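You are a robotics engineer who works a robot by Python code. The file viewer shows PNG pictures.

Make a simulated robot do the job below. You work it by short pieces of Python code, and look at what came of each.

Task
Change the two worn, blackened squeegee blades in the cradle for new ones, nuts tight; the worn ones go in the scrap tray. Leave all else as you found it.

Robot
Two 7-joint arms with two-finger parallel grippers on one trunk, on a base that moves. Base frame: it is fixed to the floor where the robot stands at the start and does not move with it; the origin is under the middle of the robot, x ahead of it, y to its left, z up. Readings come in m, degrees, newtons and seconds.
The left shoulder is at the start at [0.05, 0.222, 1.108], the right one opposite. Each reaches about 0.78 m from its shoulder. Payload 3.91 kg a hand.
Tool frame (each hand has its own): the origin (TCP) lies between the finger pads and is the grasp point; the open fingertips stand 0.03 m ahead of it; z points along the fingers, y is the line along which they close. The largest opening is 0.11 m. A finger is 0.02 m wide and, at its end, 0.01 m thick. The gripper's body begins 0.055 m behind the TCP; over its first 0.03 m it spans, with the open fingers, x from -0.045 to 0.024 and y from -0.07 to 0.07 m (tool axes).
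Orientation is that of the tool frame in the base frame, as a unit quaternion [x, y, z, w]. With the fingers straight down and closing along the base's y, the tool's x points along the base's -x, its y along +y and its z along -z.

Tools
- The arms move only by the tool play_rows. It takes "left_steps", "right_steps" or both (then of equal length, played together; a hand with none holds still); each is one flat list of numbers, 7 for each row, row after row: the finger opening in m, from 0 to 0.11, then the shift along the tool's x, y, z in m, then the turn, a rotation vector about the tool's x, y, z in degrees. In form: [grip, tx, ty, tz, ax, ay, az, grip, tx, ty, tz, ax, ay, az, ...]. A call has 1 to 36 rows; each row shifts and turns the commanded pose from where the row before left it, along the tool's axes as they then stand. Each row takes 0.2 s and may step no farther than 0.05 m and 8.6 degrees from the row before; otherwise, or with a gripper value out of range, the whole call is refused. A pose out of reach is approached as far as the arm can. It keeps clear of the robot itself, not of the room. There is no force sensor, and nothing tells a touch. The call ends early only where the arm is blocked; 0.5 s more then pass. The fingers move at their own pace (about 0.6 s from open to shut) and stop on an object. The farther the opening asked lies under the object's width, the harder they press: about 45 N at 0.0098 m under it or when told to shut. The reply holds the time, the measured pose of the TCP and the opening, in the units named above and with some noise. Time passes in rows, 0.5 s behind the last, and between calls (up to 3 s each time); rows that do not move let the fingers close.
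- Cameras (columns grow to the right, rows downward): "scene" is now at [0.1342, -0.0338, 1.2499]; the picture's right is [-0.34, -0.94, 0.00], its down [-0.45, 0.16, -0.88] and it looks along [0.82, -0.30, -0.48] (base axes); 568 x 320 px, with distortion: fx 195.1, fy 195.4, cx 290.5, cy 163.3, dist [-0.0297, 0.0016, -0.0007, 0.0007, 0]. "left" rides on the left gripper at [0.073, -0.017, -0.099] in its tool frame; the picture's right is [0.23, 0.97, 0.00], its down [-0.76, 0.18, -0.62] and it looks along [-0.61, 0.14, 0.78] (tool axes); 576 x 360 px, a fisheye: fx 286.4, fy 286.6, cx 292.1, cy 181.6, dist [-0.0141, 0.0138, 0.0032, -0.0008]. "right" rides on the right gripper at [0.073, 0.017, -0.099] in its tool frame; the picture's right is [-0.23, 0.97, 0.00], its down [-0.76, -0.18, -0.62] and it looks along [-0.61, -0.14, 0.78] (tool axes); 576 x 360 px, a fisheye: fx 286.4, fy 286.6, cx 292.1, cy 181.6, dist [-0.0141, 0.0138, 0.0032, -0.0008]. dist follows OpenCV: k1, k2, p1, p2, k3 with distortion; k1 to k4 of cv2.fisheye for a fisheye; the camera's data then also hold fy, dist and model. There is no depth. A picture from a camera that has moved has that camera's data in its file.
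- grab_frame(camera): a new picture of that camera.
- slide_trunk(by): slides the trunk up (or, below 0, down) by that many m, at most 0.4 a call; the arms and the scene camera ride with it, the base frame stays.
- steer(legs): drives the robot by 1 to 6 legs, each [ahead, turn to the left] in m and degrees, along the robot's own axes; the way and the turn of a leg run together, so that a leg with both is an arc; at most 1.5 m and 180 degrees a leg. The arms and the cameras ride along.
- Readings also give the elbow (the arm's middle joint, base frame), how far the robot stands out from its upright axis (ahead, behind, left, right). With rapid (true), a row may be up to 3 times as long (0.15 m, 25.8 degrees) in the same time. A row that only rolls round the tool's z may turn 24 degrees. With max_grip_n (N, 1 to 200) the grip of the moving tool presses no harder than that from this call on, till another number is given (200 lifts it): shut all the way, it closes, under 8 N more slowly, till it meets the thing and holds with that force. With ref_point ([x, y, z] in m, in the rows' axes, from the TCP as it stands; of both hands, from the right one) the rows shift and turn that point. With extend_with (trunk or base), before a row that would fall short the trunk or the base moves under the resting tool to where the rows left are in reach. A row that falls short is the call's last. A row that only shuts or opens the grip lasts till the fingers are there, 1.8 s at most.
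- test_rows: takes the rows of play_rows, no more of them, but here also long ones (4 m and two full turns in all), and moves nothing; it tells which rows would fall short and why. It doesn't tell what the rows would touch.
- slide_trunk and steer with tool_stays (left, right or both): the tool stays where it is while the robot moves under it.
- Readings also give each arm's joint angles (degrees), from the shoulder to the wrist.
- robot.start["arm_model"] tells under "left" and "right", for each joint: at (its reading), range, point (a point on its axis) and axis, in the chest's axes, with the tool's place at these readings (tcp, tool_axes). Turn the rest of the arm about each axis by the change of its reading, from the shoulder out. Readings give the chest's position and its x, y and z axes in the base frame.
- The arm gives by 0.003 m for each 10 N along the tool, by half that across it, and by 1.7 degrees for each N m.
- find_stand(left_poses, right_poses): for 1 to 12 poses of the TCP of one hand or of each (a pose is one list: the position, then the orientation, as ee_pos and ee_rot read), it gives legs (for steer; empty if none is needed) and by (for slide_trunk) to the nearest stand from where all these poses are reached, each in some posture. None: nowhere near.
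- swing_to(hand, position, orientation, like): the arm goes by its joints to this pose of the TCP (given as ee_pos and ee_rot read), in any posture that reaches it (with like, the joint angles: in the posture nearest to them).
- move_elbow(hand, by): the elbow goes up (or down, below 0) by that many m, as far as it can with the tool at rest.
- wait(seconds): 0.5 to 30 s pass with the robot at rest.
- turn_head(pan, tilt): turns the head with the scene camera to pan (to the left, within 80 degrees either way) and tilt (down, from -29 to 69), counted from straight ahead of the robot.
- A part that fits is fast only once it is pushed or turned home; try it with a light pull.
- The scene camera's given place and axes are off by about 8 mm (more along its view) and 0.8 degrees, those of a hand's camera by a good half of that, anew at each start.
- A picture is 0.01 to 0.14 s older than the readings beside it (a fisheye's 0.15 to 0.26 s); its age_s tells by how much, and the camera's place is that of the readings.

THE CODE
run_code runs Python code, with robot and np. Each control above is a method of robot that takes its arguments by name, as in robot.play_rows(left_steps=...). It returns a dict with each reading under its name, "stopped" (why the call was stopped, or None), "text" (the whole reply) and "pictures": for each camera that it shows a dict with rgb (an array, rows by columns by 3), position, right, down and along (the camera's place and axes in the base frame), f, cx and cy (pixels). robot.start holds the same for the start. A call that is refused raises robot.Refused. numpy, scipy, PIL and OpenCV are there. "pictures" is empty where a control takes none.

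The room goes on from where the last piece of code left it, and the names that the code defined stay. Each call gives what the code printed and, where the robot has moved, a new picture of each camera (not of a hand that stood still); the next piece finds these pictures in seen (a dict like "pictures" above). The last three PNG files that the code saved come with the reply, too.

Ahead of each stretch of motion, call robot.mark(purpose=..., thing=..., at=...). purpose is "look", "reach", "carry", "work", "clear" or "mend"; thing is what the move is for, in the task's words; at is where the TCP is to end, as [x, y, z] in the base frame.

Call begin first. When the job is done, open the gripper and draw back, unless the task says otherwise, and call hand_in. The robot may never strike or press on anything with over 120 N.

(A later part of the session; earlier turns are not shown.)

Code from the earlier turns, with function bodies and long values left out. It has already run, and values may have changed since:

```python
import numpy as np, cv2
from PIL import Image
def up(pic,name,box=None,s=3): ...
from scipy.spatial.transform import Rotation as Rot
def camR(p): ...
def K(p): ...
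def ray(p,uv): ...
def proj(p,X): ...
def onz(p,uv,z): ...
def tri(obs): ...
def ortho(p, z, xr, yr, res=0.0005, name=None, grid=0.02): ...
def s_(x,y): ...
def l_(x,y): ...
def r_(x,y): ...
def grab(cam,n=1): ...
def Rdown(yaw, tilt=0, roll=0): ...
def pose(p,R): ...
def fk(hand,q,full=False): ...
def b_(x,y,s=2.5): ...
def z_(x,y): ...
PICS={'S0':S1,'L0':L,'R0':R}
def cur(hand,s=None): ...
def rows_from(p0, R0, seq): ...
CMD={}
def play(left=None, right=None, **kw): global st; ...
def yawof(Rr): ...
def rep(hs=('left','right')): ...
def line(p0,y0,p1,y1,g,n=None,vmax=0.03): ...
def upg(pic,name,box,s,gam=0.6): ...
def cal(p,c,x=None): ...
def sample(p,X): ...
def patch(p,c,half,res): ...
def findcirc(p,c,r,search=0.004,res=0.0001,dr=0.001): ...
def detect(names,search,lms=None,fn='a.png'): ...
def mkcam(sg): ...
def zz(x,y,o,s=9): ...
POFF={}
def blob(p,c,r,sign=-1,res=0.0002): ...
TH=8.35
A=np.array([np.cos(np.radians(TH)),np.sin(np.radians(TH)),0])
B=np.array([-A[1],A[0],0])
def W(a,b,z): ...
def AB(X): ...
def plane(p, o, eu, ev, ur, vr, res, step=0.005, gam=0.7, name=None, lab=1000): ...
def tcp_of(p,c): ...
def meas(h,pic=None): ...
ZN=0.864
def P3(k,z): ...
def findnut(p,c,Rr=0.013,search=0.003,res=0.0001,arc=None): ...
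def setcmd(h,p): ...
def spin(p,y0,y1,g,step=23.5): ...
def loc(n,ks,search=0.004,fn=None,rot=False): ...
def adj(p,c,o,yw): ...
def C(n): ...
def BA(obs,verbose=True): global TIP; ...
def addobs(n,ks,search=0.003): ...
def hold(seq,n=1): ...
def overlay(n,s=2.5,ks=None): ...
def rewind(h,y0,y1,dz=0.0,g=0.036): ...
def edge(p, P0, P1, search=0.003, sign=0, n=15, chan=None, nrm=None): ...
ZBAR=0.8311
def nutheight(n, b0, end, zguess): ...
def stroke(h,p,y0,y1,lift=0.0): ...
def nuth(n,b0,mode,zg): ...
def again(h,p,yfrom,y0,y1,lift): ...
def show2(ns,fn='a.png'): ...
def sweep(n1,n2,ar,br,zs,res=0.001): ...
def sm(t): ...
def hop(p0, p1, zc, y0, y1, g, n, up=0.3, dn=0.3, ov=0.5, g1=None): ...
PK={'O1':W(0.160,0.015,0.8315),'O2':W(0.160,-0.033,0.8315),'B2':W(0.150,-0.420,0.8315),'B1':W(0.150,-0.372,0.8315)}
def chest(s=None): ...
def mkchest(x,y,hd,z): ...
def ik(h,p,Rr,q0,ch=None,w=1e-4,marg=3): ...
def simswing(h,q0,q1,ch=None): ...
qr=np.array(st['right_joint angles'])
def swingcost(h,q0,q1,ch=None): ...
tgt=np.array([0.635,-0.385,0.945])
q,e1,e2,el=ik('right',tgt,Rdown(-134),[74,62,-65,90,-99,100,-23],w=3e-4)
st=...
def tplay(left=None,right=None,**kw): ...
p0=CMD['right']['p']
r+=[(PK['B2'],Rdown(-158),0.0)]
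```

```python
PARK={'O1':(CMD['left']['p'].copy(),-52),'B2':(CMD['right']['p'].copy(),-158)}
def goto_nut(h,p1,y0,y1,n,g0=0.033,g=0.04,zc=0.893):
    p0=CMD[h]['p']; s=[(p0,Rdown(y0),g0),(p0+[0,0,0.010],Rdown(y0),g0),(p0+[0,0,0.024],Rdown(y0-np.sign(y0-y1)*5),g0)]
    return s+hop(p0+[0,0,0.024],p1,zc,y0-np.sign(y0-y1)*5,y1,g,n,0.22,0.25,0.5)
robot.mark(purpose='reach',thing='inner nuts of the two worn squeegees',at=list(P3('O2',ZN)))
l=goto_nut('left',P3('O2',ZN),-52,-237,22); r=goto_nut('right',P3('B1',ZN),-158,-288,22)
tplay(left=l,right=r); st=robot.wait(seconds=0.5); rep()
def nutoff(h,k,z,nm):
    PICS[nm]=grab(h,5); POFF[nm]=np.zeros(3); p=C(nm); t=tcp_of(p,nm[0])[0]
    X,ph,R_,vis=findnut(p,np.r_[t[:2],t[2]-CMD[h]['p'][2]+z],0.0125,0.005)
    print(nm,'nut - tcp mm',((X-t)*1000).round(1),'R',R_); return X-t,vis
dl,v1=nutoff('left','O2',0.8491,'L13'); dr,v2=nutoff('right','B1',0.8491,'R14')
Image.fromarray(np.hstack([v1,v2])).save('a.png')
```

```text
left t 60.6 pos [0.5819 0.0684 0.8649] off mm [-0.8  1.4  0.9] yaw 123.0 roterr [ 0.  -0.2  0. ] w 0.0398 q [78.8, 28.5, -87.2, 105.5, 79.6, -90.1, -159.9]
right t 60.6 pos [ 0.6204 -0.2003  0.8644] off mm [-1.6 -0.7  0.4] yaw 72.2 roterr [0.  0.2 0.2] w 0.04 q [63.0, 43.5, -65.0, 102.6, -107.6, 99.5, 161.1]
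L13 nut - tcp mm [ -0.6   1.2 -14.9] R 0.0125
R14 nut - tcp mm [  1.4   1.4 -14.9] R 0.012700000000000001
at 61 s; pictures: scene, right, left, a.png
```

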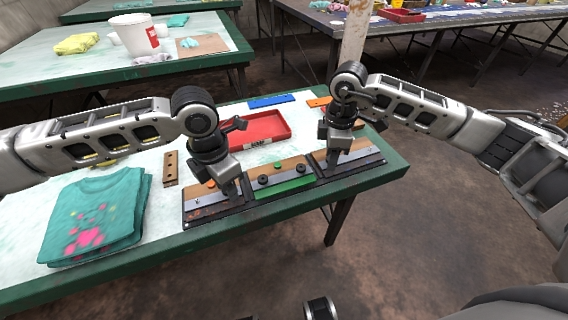

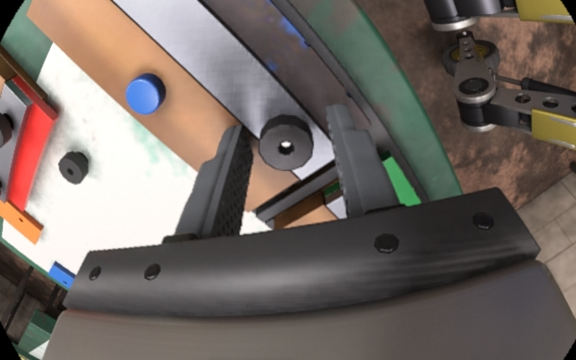

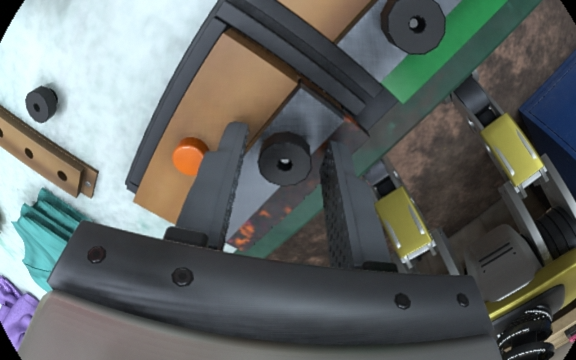

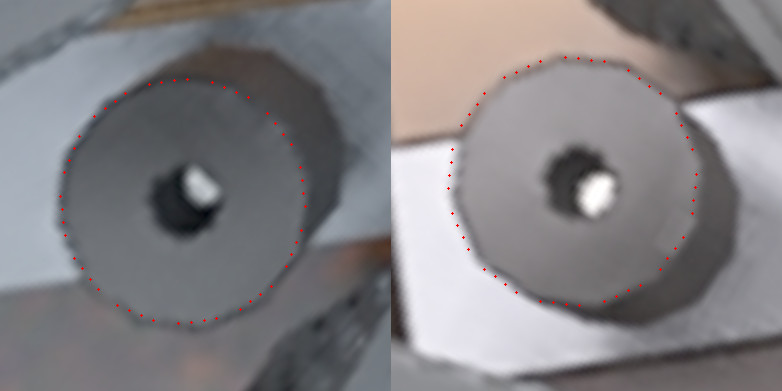

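```python
pl=CMD['left']['p']+[dl[0],dl[1],0]; pr=CMD['right']['p']+[dr[0]*0.8,dr[1]*0.8,0]
robot.mark(purpose='work',thing='inner nuts: unscrew',at=list(pl))
tplay(left=stroke('left',pl,-237,92),right=stroke('right',pr,-288,41)); rep()
def again2(h,p,yfrom,y0,y1,lift=0,g=0.036):
    p=np.array(p,float)
    return [(CMD[h]['p'],Rdown(yfrom),g)]+spin(CMD[h]['p'],yfrom,y0+np.sign(yfrom-y0)*4,g)+[(p,Rdown(y0),g),(p,Rdown(y0),0.0)]+spin(p,y0,y1,0.0)+([(p+[0,0,lift],Rdown(y1),0.0)] if lift else [])
for i in (1,2,3):
    if st['stopped']: break
    dz=np.array([0,0,0.00115*i])
    tplay(left=again2('left',pl+dz,92,-239,92,0.005 if i==3 else 0),right=again2('right',pr+dz,41,-290,41,0.005 if i==3 else 0)); rep()
PICS['Lx']=grab('left',4); PICS['Rx']=grab('right',4); show2([('Lx',-0.0697),('Rx',-0.3392)])
```

```text
left t 64.4 pos [0.5827 0.07   0.8646] off mm [0.6 1.8 0.6] yaw 92.4 roterr [-0.1 -0.2  0.4] w 0.0232 q [63.7, 25.9, -69.0, 105.9, 68.9, -103.9, 165.5]
right t 64.4 pos [ 0.6234 -0.1977  0.8651] off mm [0.3 0.8 1.1] yaw 41.2 roterr [0.1 0.  0.2] w 0.023 q [77.4, 46.0, -83.5, 102.1, -98.9, 89.2, -165.7]
left t 72.2 pos [0.5816 0.0711 0.8658] off mm [-0.5  2.9  0.7] yaw 92.3 roterr [ 0.  -0.2  0.3] w 0.0241 q [63.9, 26.1, -69.2, 106.0, 69.1, -103.8, 165.4]
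right t 72.2 pos [ 0.6233 -0.1981  0.8662] off mm [0.2 0.4 1. ] yaw 41.2 roterr [-0.  -0.3  0.2] w 0.0245 q [77.4, 46.0, -83.5, 102.2, -99.2, 89.2, -165.7]
left t 79.9 pos [0.5813 0.0708 0.868 ] off mm [-0.8  2.6  1.7] yaw 92.3 roterr [ 0.3 -0.4  0.3] w 0.0245 q [65.0, 26.3, -70.3, 106.1, 70.0, -103.4, 166.1]
right t 79.9 pos [ 0.6228 -0.1986  0.8664] off mm [-0.3 -0.1  0.1] yaw 41.2 roterr [0.1 0.  0.2] w 0.0239 q [77.4, 46.1, -83.2, 102.2, -98.9, 89.5, -165.9]
left t 87.8 pos [0.5816 0.0711 0.8727] off mm [-0.5  2.9  0.3] yaw 92.4 roterr [-0.2 -0.2  0.4] w 0.0232 q [65.8, 26.6, -70.2, 106.4, 71.2, -103.2, 166.4]
right t 87.8 pos [ 0.6237 -0.1977  0.8719] off mm [ 0.6  0.8 -0.5] yaw 41.2 roterr [ 0.1 -0.1  0.2] w 0.0234 q [78.0, 46.0, -83.1, 102.3, -98.5, 89.9, -165.8]
at 88 s; pictures: scene, right, left, a.png
```

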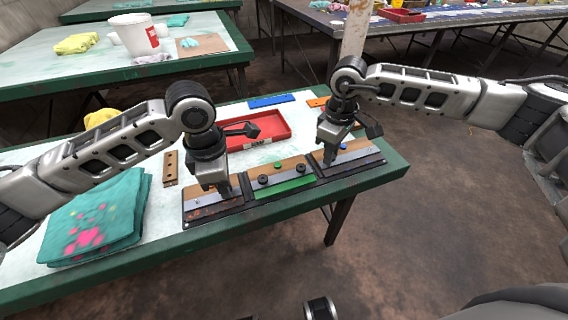

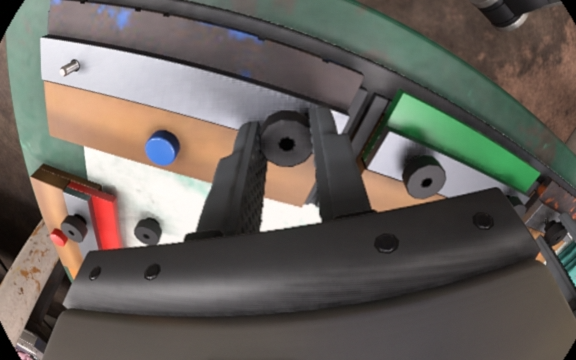

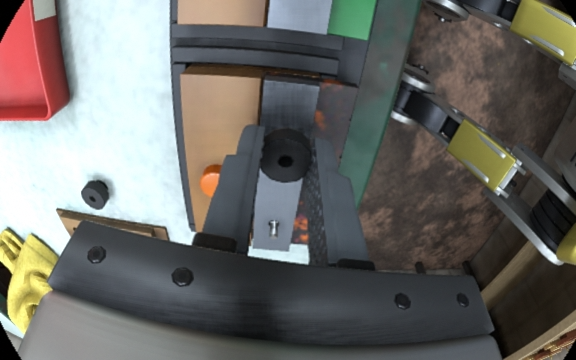

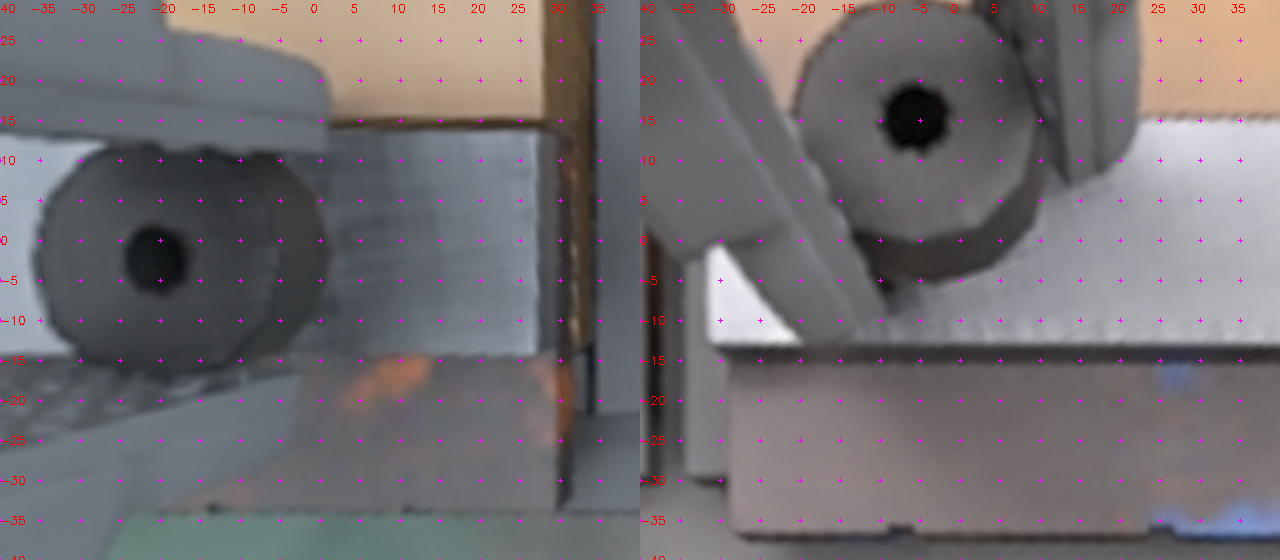

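```python
YB=TH-90
PK['O2']=W(0.160,-0.033,0.8322); PK['B1']=W(0.150,-0.372,0.8322)
robot.mark(purpose='carry',thing='inner nuts: off the studs to the table',at=list(PK['O2']))
def carry_nut(h,pk,y0,y1,n):
    p0=CMD[h]['p']; s=[(p0+[0,0,0.004],Rdown(y0),0.0),(p0+[0,0,0.011],Rdown(y0),0.0)]
    return s+hop(s[-1][0],pk+[0,0,0.003],0.897,y0,y1,0.0,n,0.15,0.38,0.6)+[(pk,Rdown(y1),0.0)]
tplay(left=carry_nut('left',PK['O2'],92,YB,21),right=carry_nut('right',PK['B1'],41,YB,21)); rep()
PARK['O2']=(CMD['left']['p'].copy(),YB); PARK['B1']=(CMD['right']['p'].copy(),YB)
```

```text
left t 93.2 pos [0.7361 0.1297 0.8329] off mm [0.1 3.1 0.7] yaw -81.7 roterr [0.2 0.1 0. ] w 0.0232 q [76.2, 20.5, -81.6, 62.7, 76.9, -87.4, -39.9]
right t 93.2 pos [ 0.7755 -0.2095  0.8314] off mm [ 0.2  0.8 -0.8] yaw -81.5 roterr [-0.1 -0.1  0.2] w 0.0234 q [77.7, 20.7, -81.2, 46.1, -101.4, 85.3, -73.9]
at 93 s; pictures: scene, right, left
```

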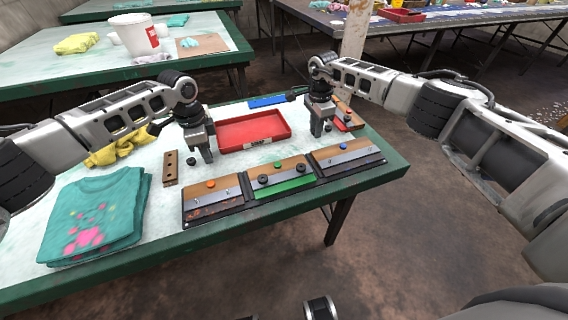

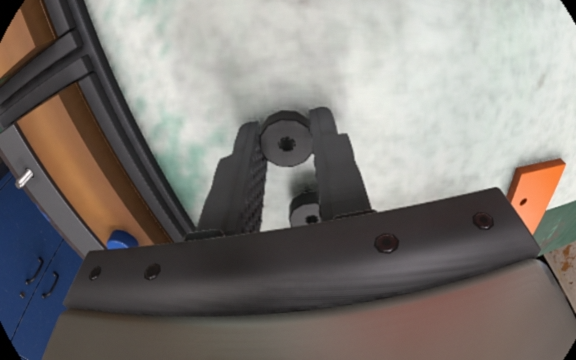

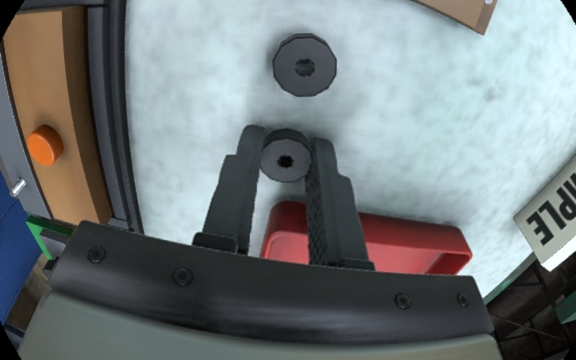

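```python
ZT=0.0277
def Rl(yaw,phi): return Rot.from_rotvec(-B*np.radians(phi))*Rdown(yaw)
def tipTCP(a,b,z,phi,w):
    # TCP for which the rear pad's tip edge is at (a,b,z)
    f=np.radians(phi); return W(a-ZT*np.sin(f)-w/2*np.cos(f),b,z+ZT*np.cos(f)-w/2*np.sin(f))
BC={'left':-0.0348,'right':-0.4042}
PH=7
def goto_bar(h,n=10):
    p0=CMD[h]['p']; s=[(p0,Rdown(YB),0.033),(p0+[0,0,0.010],Rdown(YB),0.033),(p0+[0,0,0.024],Rdown(YB),0.033)]
    p1=tipTCP(0.0141,BC[h],0.8303,PH,0.0276)+[0,0,0.014]
    hp=hop(s[-1][0],p1,0.886,YB,YB,0.033,n,0.3,0.25,0.6)
    return s+[(x[0],Rl(YB,PH*(k+1)/n),x[2]) for k,x in enumerate(hp)]
robot.mark(purpose='reach',thing='clamp bars of the worn squeegees',at=list(tipTCP(0.0141,BC['left'],0.8303,PH,0.0276)))
tplay(left=goto_bar('left'),right=goto_bar('right')); st=robot.wait(seconds=0.5); rep()
PICS['L14']=grab('left',6); PICS['R15']=grab('right',6)
Image.fromarray(np.vstack([plane(C(n),W(0,BC[h],ZBAR),-B,A,(-0.105,0.105),(-0.04,0.05),0.00015,0.005) for n,h in [('L14','left'),('R15','right')]])).save('a.png')
for n in ['L14','R15']: print(AB(tcp_of(C(n),n[0])[0])*1000,AB(CMD['left' if n[0]=='L' else 'right']['p'])*1000)
```

```text
left t 97.0 pos [0.5749 0.1044 0.8703] off mm [-0.1  3.3  0.2] yaw -81.7 roterr [-0.1 -0.1 -0.1] w 0.0332 q [74.8, 36.1, -82.9, 115.7, 71.1, -92.9, -3.2]
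right t 97.0 pos [ 0.6279 -0.2651  0.8711] off mm [-0.8 -0.8  1. ] yaw -81.6 roterr [-0.2 -0.   0. ] w 0.0326 q [73.6, 58.0, -78.8, 106.5, -103.4, 84.5, -50.9]
[ -3.1269 -33.577  871.4021] [ -2.9729 -34.8    870.1117]
[  -3.3813 -404.5195  871.1946] [  -2.9729 -404.2     870.1117]
at 97 s; pictures: scene, right, left, a.png
```

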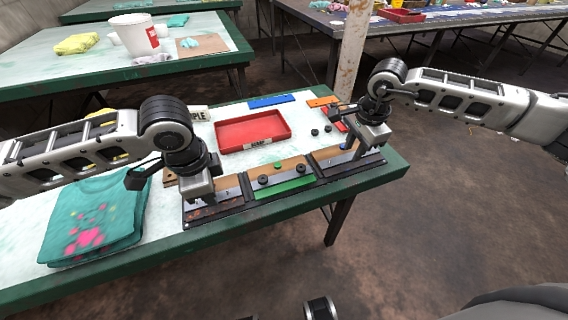

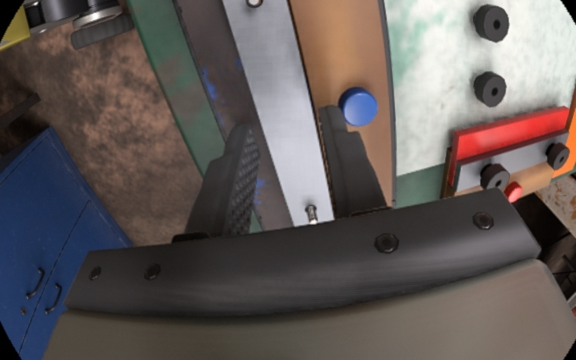

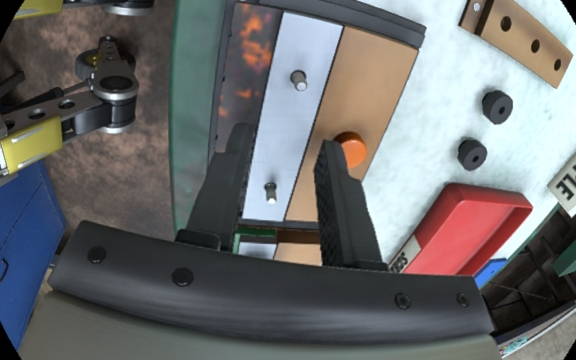

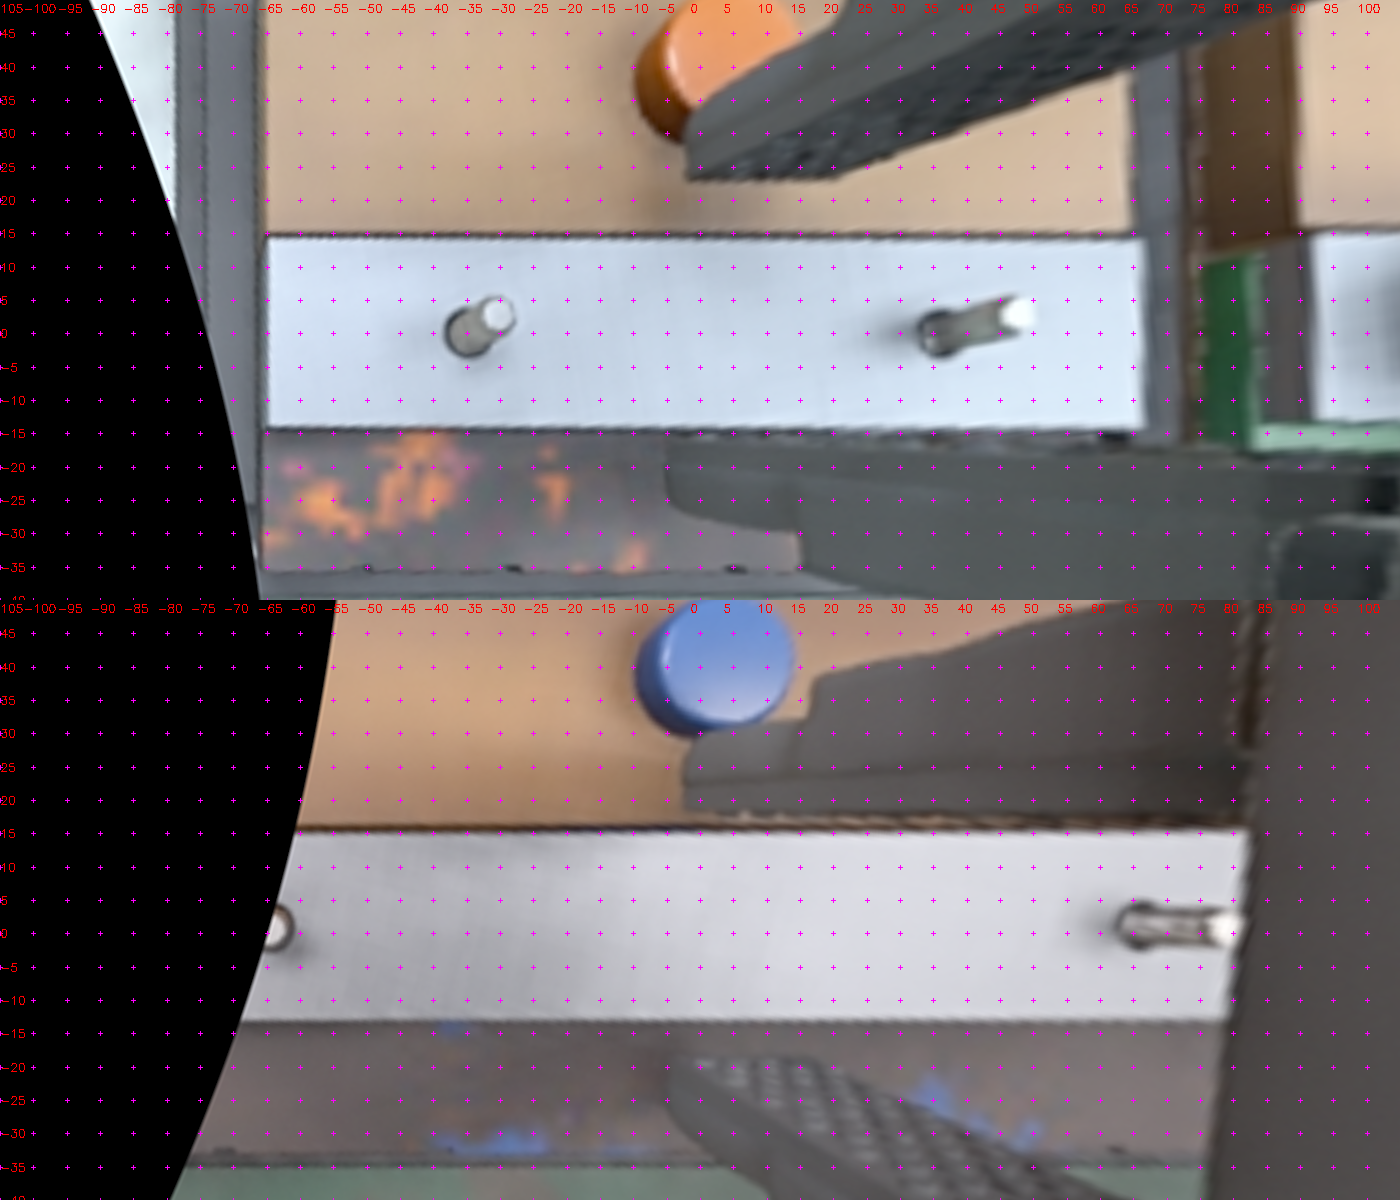

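```python
PH=5
base=tipTCP(0.0141,0,0.8282,PH,0.0276); da=AB(base)[0]; print(AB(base))
tl=W(-0.00297+0.0027+da,BC['left']-0.0011,0.8552); tr=W(-0.00297+0.0046+da,BC['right'],0.8547)
def down_pinch(h,t):
    p0=CMD[h]['p']; m=t.copy(); m[2]=p0[2]-0.003
    return [(m,Rl(YB,6),0.033),(t+[0,0,0.005],Rl(YB,PH),0.033),(t+[0,0,0.002],Rl(YB,PH),0.033),(t,Rl(YB,PH),0.033),(t,Rl(YB,PH),0.033),(t,Rl(YB,PH),0.0)]
tplay(left=down_pinch('left',tl),right=down_pinch('right',tr),max_grip_n=16); rep()
PICS['L15']=grab('left',4); PICS['R16']=grab('right',4)
Image.fromarray(np.hstack([upg(PICS['L15'],None,(200,0,380,240),4,0.8),upg(PICS['R16'],None,(200,0,380,240),4,0.8)])).save('a.png')
```

```text
[-0.0021 -0.      0.8546]
left t 99.1 pos [0.5751 0.1016 0.8576] off mm [-0.7  1.5  2.4] yaw -81.6 roterr [-0.1 -0.3  0. ] w 0.0275 q [73.5, 35.3, -83.4, 113.3, 71.2, -92.1, -4.5]
right t 99.1 pos [ 0.6307 -0.2637  0.8579] off mm [-0.5  0.3  3.2] yaw -81.5 roterr [ 0.2 -0.1  0.2] w 0.0279 q [72.6, 56.3, -79.3, 103.6, -103.2, 84.3, -52.0]
at 99 s; pictures: scene, right, left, a.png
```

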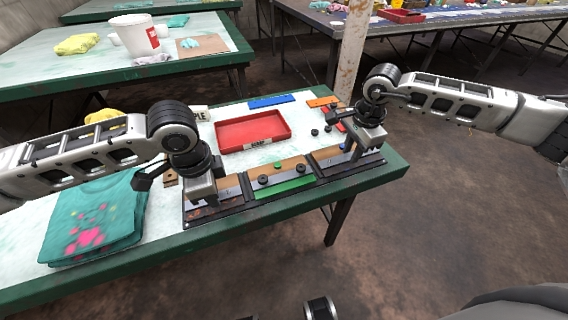

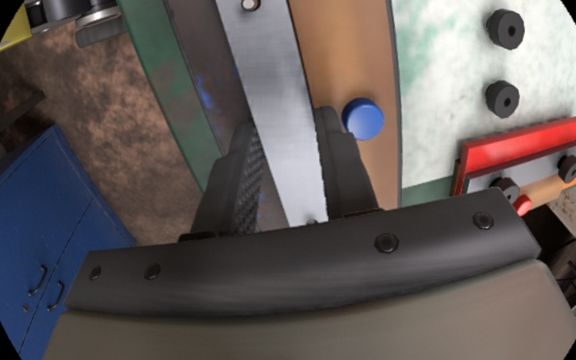

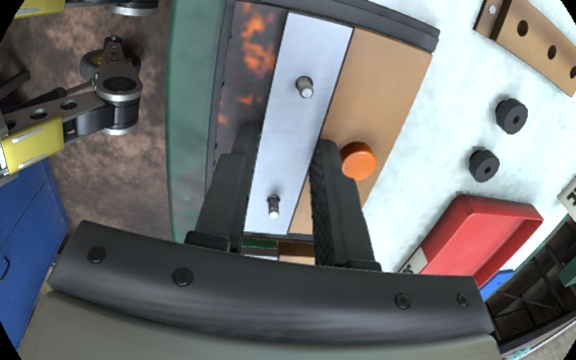

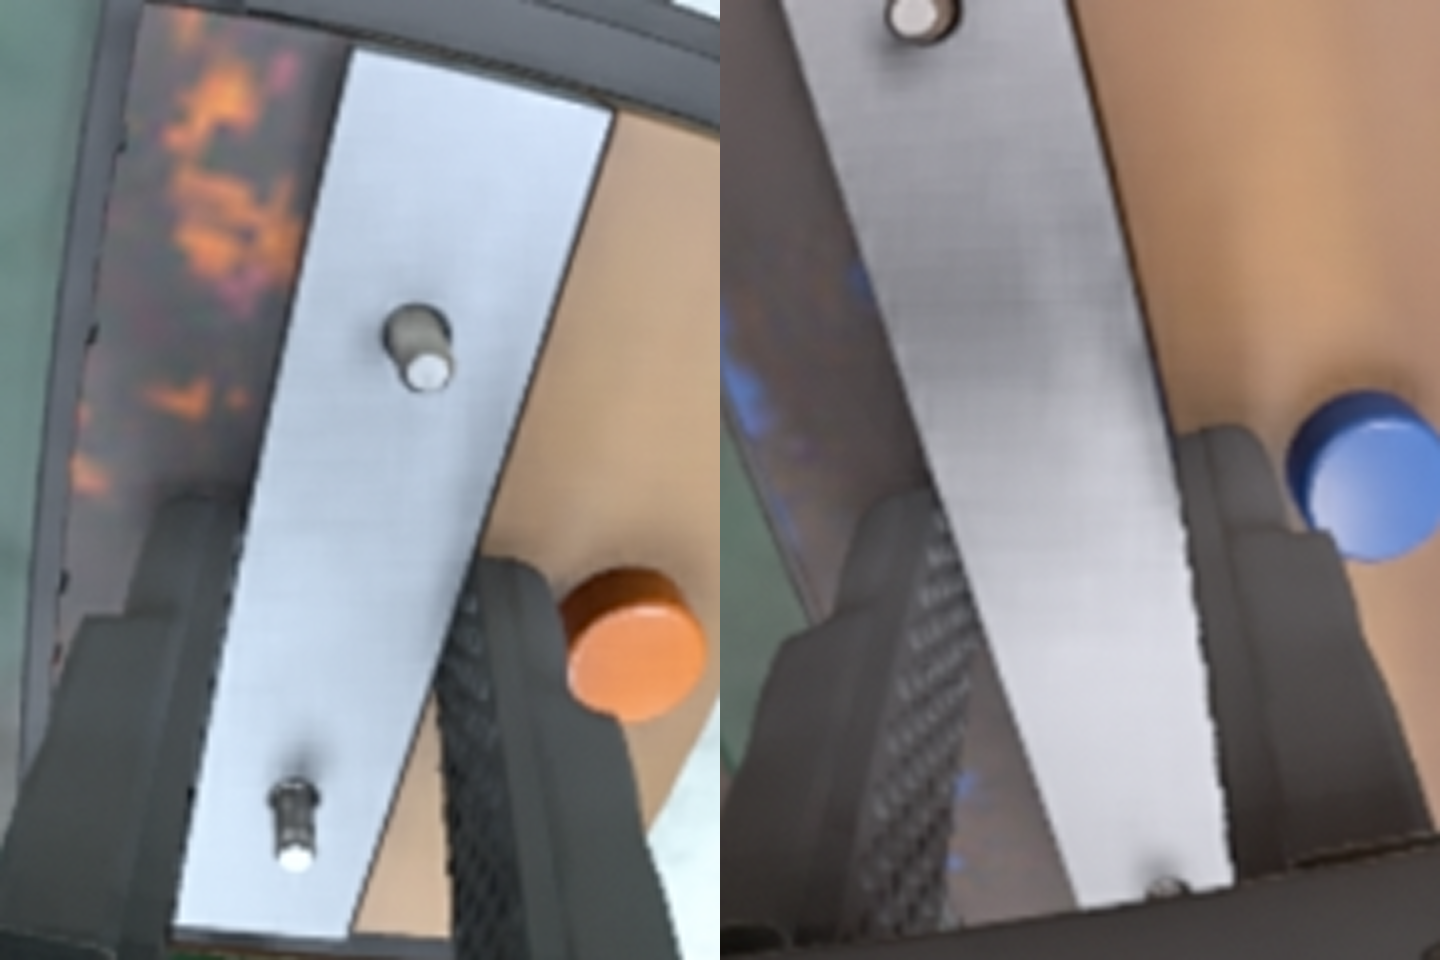

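```python
robot.mark(purpose='carry',thing='clamp bars: off the studs to the table',at=list(W(0.108,-0.035,0.833)))
def lift(h,dzs,R_=None,g=0.0):
    p0=CMD[h]['p']; R_=R_ or CMD[h]['R']; return [(p0+[0,0,d],R_,g) for d in dzs]
play(left=lift('left',[0.002,0.004,0.007,0.010]),right=lift('right',[0.002,0.004,0.007,0.010])); rep()
PICS['L16']=grab('left',4); PICS['R17']=grab('right',4)
Image.fromarray(np.hstack([upg(PICS['L16'],None,(200,0,380,240),4,0.8),upg(PICS['R17'],None,(200,0,380,240),4,0.8)])).save('a.png')
```

```text
left t 100.6 pos [0.5749 0.1024 0.866 ] off mm [-0.9  2.3  0.8] yaw -81.5 roterr [-0.3  0.2  0.2] w 0.0275 q [74.2, 35.6, -82.5, 113.7, 72.7, -92.9, -4.5]
right t 100.6 pos [ 0.6303 -0.2638  0.8656] off mm [-0.9  0.2  0.9] yaw -81.6 roterr [-0.1  0.3  0. ] w 0.0279 q [73.4, 56.2, -79.0, 103.8, -102.6, 85.7, -51.8]
at 101 s; pictures: scene, right, left, a.png
```

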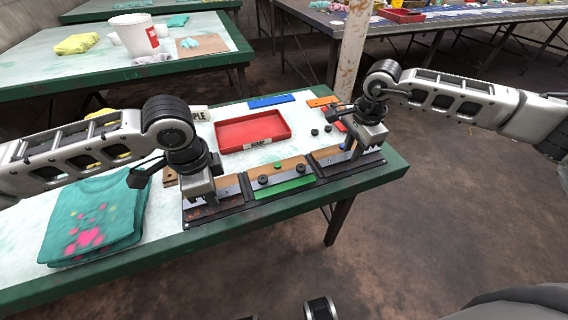

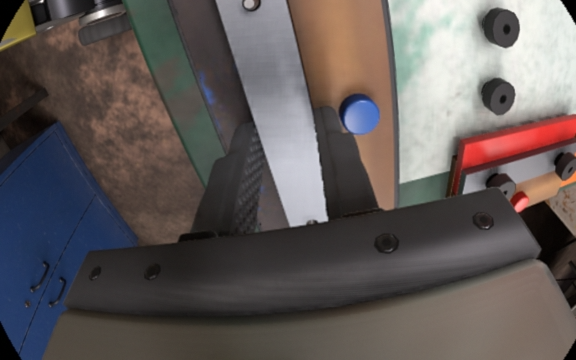

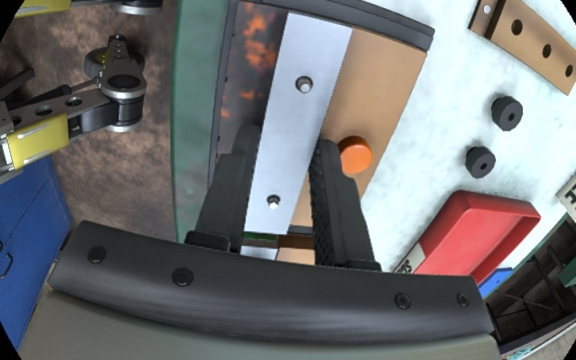

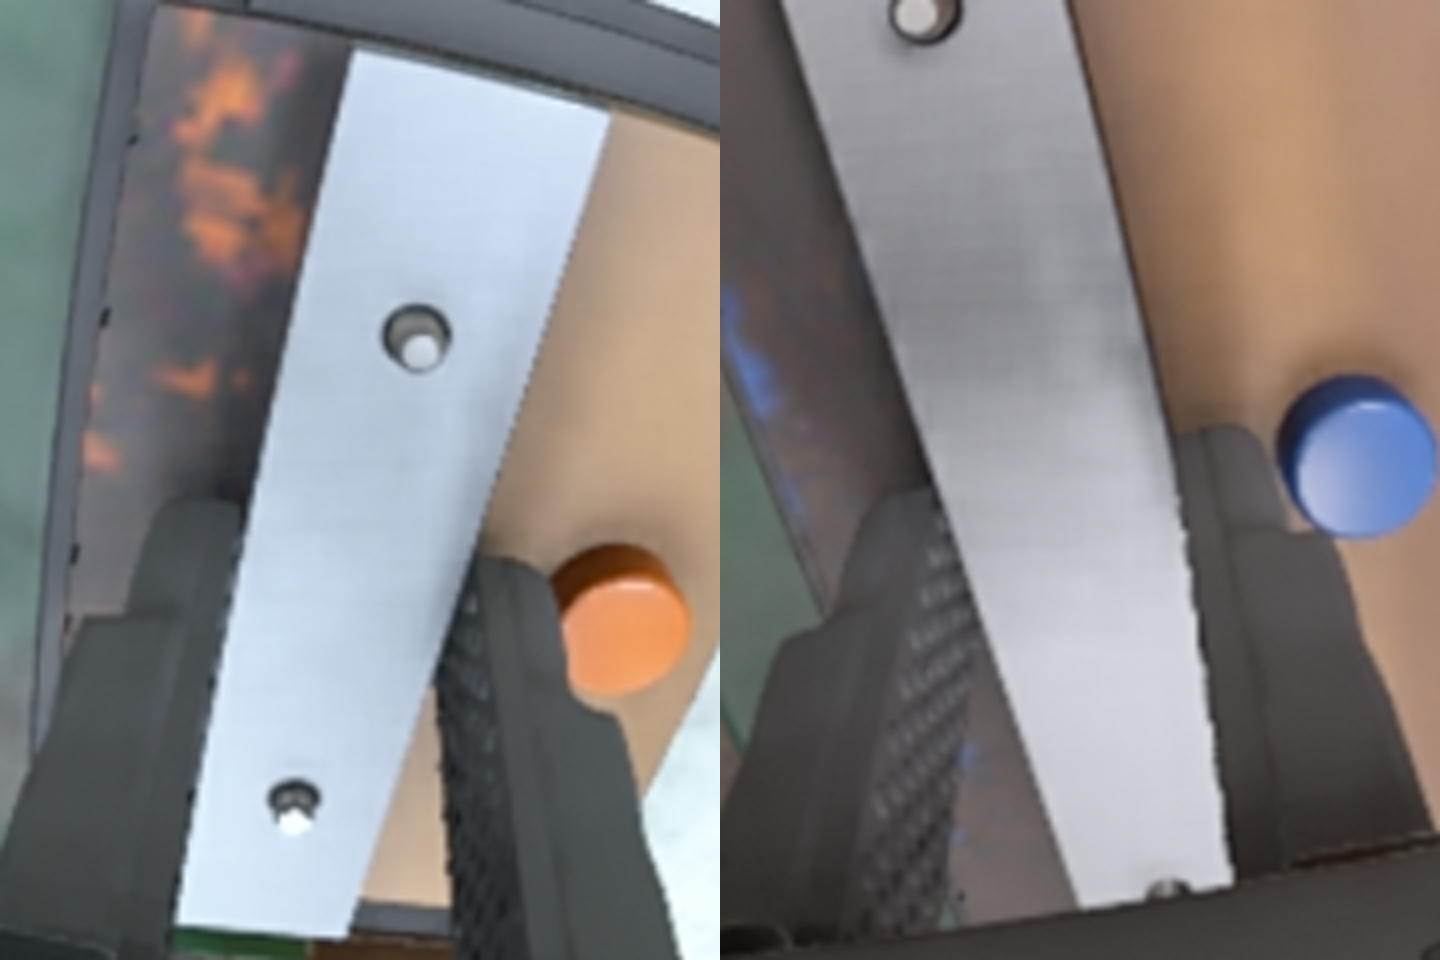

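```python
def carry_bar(h,p1):
    p0=CMD[h]['p']; R_=CMD[h]['R']; s=[(p0+[0,0,d],R_,0.0) for d in (0.004,0.009,0.014,0.019)]
    hp=hop(s[-1][0],p1+[0,0,0.003],0.889,YB,YB,0.0,12,0.2,0.36,0.25)
    return s+[(x[0],R_,0.0) for x in hp]+[(p1,R_,0.0)]
BARP={'left':W(0.105-0.002,-0.035,0.8312),'right':W(0.105-0.002,-0.350,0.8312)}
l=carry_bar('left',BARP['left']); r=carry_bar('right',BARP['right'])
print(np.array([AB(x[0]) for x in r])*1000)
tplay(left=l,right=r); rep()
```

```text
[[  -0.4317 -404.2     868.7   ]
 [  -0.4317 -404.2     873.7   ]
 [  -0.4317 -404.2     878.7   ]
 [  -0.4317 -404.2     883.7   ]
 [  -0.4317 -404.2     886.9264]
 [  -0.1804 -404.0683  888.8194]
 [   7.7321 -399.922   889.    ]
 [  24.038  -391.3775  889.    ]
 [  45.0561 -380.3636  889.    ]
 [  67.1049 -368.8097  889.    ]
 [  86.5032 -358.6446  889.    ]
 [  99.5695 -351.7976  888.6295]
 [ 103.     -350.      882.8082]
 [ 103.     -350.      870.6308]
 [ 103.     -350.      853.6897]
 [ 103.     -350.      834.2   ]
 [ 103.     -350.      831.2   ]]
left t 104.3 pos [0.6798 0.121  0.8333] off mm [-0.1  4.7  2.1] yaw -81.5 roterr [-0.1  0.3  0.2] w 0.0278 q [73.7, 29.3, -82.9, 86.4, 71.6, -85.9, -24.4]
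right t 104.3 pos [ 0.7243 -0.1943  0.835 ] off mm [-1.3  1.   3.8] yaw -81.6 roterr [-0.2 -0.2  0. ] w 0.0279 q [74.0, 32.8, -80.5, 74.6, -105.9, 82.8, -57.5]
at 104 s; pictures: scene, right, left
```

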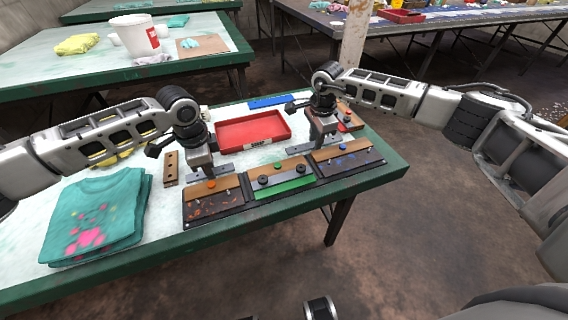

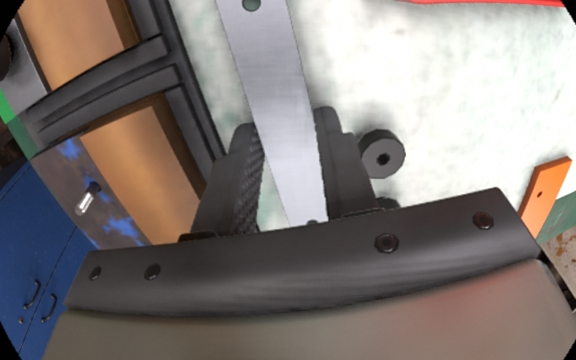

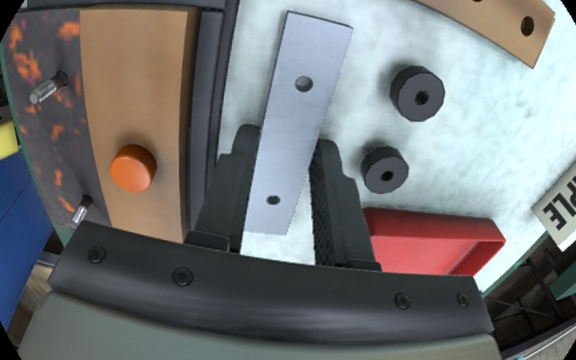

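```python
def Hpose(a_tip,b,zmid,phi,yaw=YB):
    # fingertips' midpoint at (a_tip,b,zmid); phi = lean from the vertical
    R_=Rl(yaw,phi); return W(a_tip,b,zmid)-ZT*R_.apply([0,0,1.]),R_
def interp(p0,R0,p1,R1,g,n=None,vm=0.03,am=8.0,ease=False):
    rv=(R1*R0.inv()).as_rotvec(); n=n or int(max(1,np.ceil(np.linalg.norm(p1-p0)/vm),np.ceil(np.degrees(np.linalg.norm(rv))/am)))
    return [(p0+(p1-p0)*(sm(k/n) if ease else k/n),Rot.from_rotvec(rv*k/n)*R0,g) for k in range(1,n+1)]
def test(h,seq):
    return robot.test_rows(**{h+'_steps':rows_from(CMD[h]['p'],CMD[h]['R'],seq)})['text']
for h in ['left','right']:
    p,R_=Hpose(-0.028,BC[h],0.821,80); p0=CMD[h]['p']; R0=CMD[h]['R']
    s=[(p0+[0,0,0.04],R0,0.033)]+interp(p0+[0,0,0.04],R0,W(-0.03,BC[h],0.91),Rl(YB,40),0.03)+interp(W(-0.03,BC[h],0.91),Rl(YB,40),p-0.04*A,R_,0.02)+[(p,R_,0.02)]
    print(h,len(s),test(h,s)); print(ik(h,p,R_,st[h+'_joint angles']))
    for back in [0.1,0.18]: print(back,ik(h,p,R_,st[h+'_joint angles'],mkchest(0.1795-back,-0.001,-0.31,1.108)))
```

```text
left 13 left hand would fall short: row 11, 12 (row 11: joint 3, 6 at its end (1 is at the shoulder); short by 0.013 m and 5.0 degrees; another posture of the arm reaches the last pose; with extend_with the robot looks for a place from which the rows are in reach)
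(array([  40.2,   28.5, -106.8,  123.6,  -46.4, -112. ,    8.8]), np.float64(0.0), np.float64(0.0), array([0.4 , 0.35, 0.9 ]))
0.1 (array([  60.1,   26. , -112.5,  112.4,  -25.2, -103.1,   22.2]), np.float64(0.0), np.float64(0.0), array([0.37, 0.33, 0.96]))
0.18 (array([  63.5,   24.6, -107.9,   99.1,  -20.2,  -89.2,   22.7]), np.float64(0.0), np.float64(0.0), array([0.3 , 0.33, 0.98]))
right 13 every row is in reach
(array([ -30.3,   20.6,    5.1,  124.7, -155.3,   14. ,  -94.4]), np.float64(0.0), np.float64(0.0), array([ 0.1 , -0.33,  0.86]))
0.1 (array([  -8.5,   23.1,   -2.5,  109.6, -161. ,   18.7,  -86.3]), np.float64(0.0), np.float64(0.0), array([ 0.11, -0.34,  0.83]))
0.18 (array([   8.4,   24.1,  -10. ,   93.3, -161. ,   17.3,  -83.7]), np.float64(0.0), np.float64(0.0), array([ 0.11, -0.34,  0.84]))
at 104 s; pictures: scene
```

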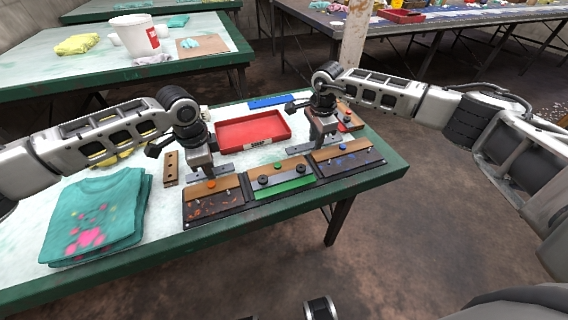

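```python
def RH(phi,psi): return Rot.from_euler('z',psi,degrees=True)*Rl(YB,phi)
def Hp(a_tip,b,zmid,phi,psi=0):
    R_=RH(phi,psi); return W(a_tip,b,zmid)-ZT*R_.apply([0,0,1.]),R_
h='left'; p0=CMD[h]['p']; R0=CMD[h]['R']
for psi in [0,-8,-15,-25]:
  for phi in [80,85]:
    p,R_=Hp(-0.029,BC[h],0.821,phi,psi); zt=R_.apply([0,0,1.]); m=W(-0.04,BC[h]+0.0,0.89); Rm=RH(45,psi/2)
    s=[(p0+[0,0,0.045],R0,0.033)]+interp(p0+[0,0,0.045],R0,m,Rm,0.03)+interp(m,Rm,p-0.03*zt,R_,0.02)+[(p,R_,0.02),(p+[0,0,0.03],R_,0.0)]
    print(psi,phi,len(s),test(h,s)[:150])
p,R_=Hp(-0.029,BC[h],0.821,80,0)
for q0 in ([40,28,-106,123,-46,-110,8],[20,35,-80,123,-40,-100,0],[0,40,-60,123,-30,-80,0],[-20,30,-40,123,-30,-60,0],[-30,10,-30,123,-30,-60,0]):
    print(ik(h,p,R_,q0,w=1e-3))
```

```text
0 80 14 left hand would fall short: row 11, 12 (row 11: joint 3, 6 at its end (1 is at the shoulder); short by 0.009 m and 4.0 degrees; another posture of the
0 85 15 left hand would fall short: row 11, 12, 13 (row 11: joint 3, 6 at its end (1 is at the shoulder); short by 0.005 m and 2.0 degrees; another posture of
-8 80 14 left hand would fall short: row 12 (row 12: the arm would meet the robot's body; short by 0.014 m and 6.0 degrees; another posture of the arm reaches 
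-8 85 15 left hand would fall short: row 12, 13 (row 12: the arm would meet the robot's body; short by 0.004 m and 2.0 degrees; another posture of the arm reac
-15 80 14 left hand would fall short: row 12 (row 12: the arm would meet the robot's body; short by 0.013 m and 6.0 degrees; another posture of the arm reaches 
-15 85 15 left hand would fall short: row 12, 13 (row 12: the arm would meet the robot's body; short by 0.003 m and 2.0 degrees; another posture of the arm reac
-25 80 14 left hand would fall short: row 8, 9, 10, 11, 12 (row 8: joint 4 at its end (1 is at the shoulder); short by 0.012 m and 6.0 degrees; another posture 
-25 85 15 left hand would fall short: row 8, 9, 10, 11, 12, 13 (row 8: joint 4 at its end (1 is at the shoulder); short by 0.01 m and 6.0 degrees; another postu
(array([  39.4,   28.6, -106.2,  123.6,  -47.1, -111.7,    8.3]), np.float64(0.0), np.float64(0.0), array([0.4 , 0.35, 0.9 ]))
(array([ 22. ,  30.7, -88.7, 123.7, -57.6, -99.2,  -1.6]), np.float64(0.0), np.float64(0.1), array([0.33, 0.35, 0.86]))
(array([  5.5,  28.3, -72.1, 123.7, -65.4, -85.9,  -8.8]), np.float64(0.1), np.float64(0.2), array([0.26, 0.34, 0.84]))
(array([-12.1,  20.2, -54.5, 123.8, -73.2, -68.5, -15.4]), np.float64(0.1), np.float64(0.2), array([0.18, 0.31, 0.83]))
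(array([-19.7,  14.2, -46.9, 123.8, -76.8, -59.2, -18.2]), np.float64(0.1), np.float64(0.2), array([0.15, 0.28, 0.83]))
at 104 s; pictures: scene
```

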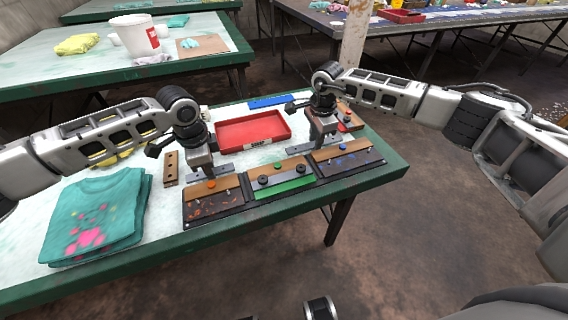

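```python
robot.mark(purpose='clear',thing='clamp bars',at=list(CMD['left']['p']+[0,0,0.065]))
def rel(h):
    p0=CMD[h]['p']; R_=CMD[h]['R']
    return [(p0+[0,0,0.002],R_,0.034),(p0+[0,0,0.002],R_,0.034),(p0+[0,0,0.014],R_,0.034),(p0+[0,0,0.038],Rl(YB,10),0.03),(p0+[0,0,0.060],Rl(YB,17),0.025),(p0+[0,0,0.068],Rl(YB,24),0.02)]
tplay(left=rel('left'),right=rel('right'),max_grip_n=200); rep()
PICS['L17']=grab('left',4); PICS['R18']=grab('right',4)
robot.mark(purpose='reach',thing='worn blades, by their front overhang',at=list(Hp(-0.028,BC['left'],0.821,86)[0]))
st=robot.steer(legs=[[-0.10,0]]); print(st['text'])
```

```text
left t 106.6 pos [0.6783 0.1182 0.9007] off mm [-1.6  1.9  1.5] yaw -81.6 roterr [-0.  -0.1  0.1] w 0.0198 q [78.7, 34.2, -83.0, 104.5, 57.7, -87.8, -11.8]
right t 106.6 pos [ 0.7251 -0.1955  0.8993] off mm [-0.5 -0.2  0.1] yaw -81.6 roterr [-0.2  0.2  0.1] w 0.0196 q [76.1, 43.7, -77.8, 95.7, -116.0, 76.0, -46.5]
time: 108.0
left_ee_pos: [0.5811, 0.1208, 0.8995]
left_ee_rot: [0.638, 0.741, 0.158, 0.138]
left_gripper_width: 0.0198
left_joint angles: [78.7, 34.2, -83.0, 104.4, 57.7, -87.8, -11.9]
left_elbow: [0.3823, 0.3713, 1.0633]
right_ee_pos: [0.6284, -0.1939, 0.8997]
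right_ee_rot: [0.638, 0.742, 0.155, 0.136]
right_gripper_width: 0.0196
right_joint angles: [76.1, 43.7, -77.8, 95.7, -116.0, 76.0, -46.5]
right_elbow: [0.3534, -0.4165, 1.0607]
trunk travel left (down, up): [-0.352, 0.131]
robot x, y, heading: [0.0825, -0.0002, -0.2]
stands out: [0.579, 0.293, 0.433, 0.481]
chest position: [0.0818, 0.0002, 1.1097]
chest axes: [[1.0, -0.0032, 0.0002], [0.0032, 1.0, 0.0], [-0.0002, 0.0, 1.0]]
head pan, tilt: [-12.1, 47.9]
at 108 s; pictures: scene, right, left
```

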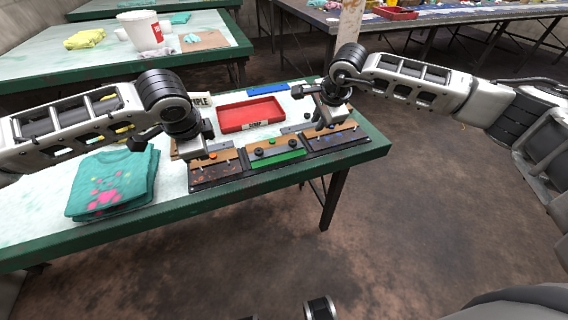

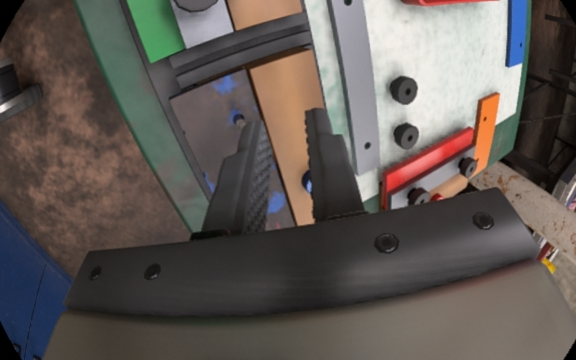

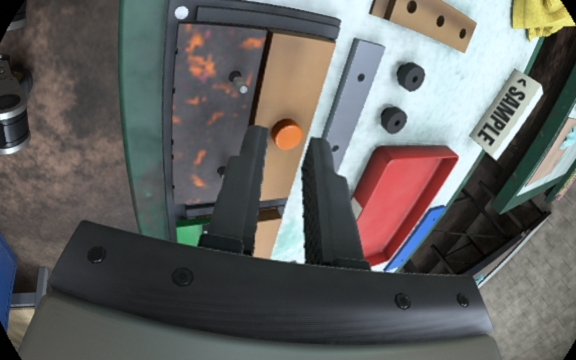

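```python
def reseed(hs=('left','right')):
    for h in hs:
        p,R_=meas(h); CMD[h]['p']=p; CMD[h]['R']=R_
reseed(); CH=mkchest(0.082,0,-0.18,1.108)
def tip(h): return CMD[h]['p']+ZT*CMD[h]['R'].apply([0,0,1.])
def toH(h,n=11):
    t0=AB(tip(h)); s=[]
    for k in range(1,n+1):
        t=k/n; a=t0[0]+(-0.052-t0[0])*np.sin(t*np.pi/2); b=t0[1]+(BC[h]-t0[1])*sm(t); z=t0[2]+(0.8225-t0[2])*sm((t-0.25)/0.75)
        p,R_=Hp(a,b,z,24+(86-24)*t); s.append((p,R_,0.014))
    return s
l=toH('left'); r=toH('right')
print(np.array([AB(x[0]+ZT*x[1].apply([0,0,1.])) for x in l])*1000)
tplay(left=l,right=r); st=robot.wait(seconds=0.5); rep()
PICS['L18']=grab('left',6); PICS['R19']=grab('right',6)
def upr(n,box,s,name=None,gam=0.7): # turn so that up is up
    im=np.ascontiguousarray(np.rot90(upg(PICS[n],None,box,s,gam),1))
    if name: Image.fromarray(im).save(name)
    return im
upr('L18',(180,0,380,250),5,'a.png'); upr('R19',(180,0,380,250),5,'b.png');
```

```text
[[  7.322  -16.9327 874.3707]
 [ -2.3209 -18.101  874.3707]
 [-11.567  -19.8465 874.2307]
 [-20.2283 -22.0043 871.1592]
 [-28.1284 -24.4095 864.9007]
 [-35.1064 -26.8972 856.5637]
 [-41.0203 -29.3024 847.2568]
 [-45.7497 -31.4602 838.0885]
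 [-49.1983 -33.2057 830.1672]
 [-51.296  -34.3739 824.6016]
 [-52.     -34.8    822.5   ]]
left t 113.1 pos [0.499  0.0915 0.8242] off mm [-0.2  1.5 -0.2] yaw -81.7 roterr [ 0.2 -0.1 -0.1] w 0.0136 q [57.6, 23.5, -116.8, 111.4, -33.1, -109.5, 23.4]
right t 113.1 pos [ 0.5512 -0.2755  0.8245] off mm [-1.6 -0.   0.1] yaw -81.4 roterr [ 0.1 -0.2  0.3] w 0.0135 q [-15.1, 22.9, -1.0, 109.7, -155.3, 6.7, -92.9]
at 113 s; pictures: scene, right, left, a.png, b.png
```

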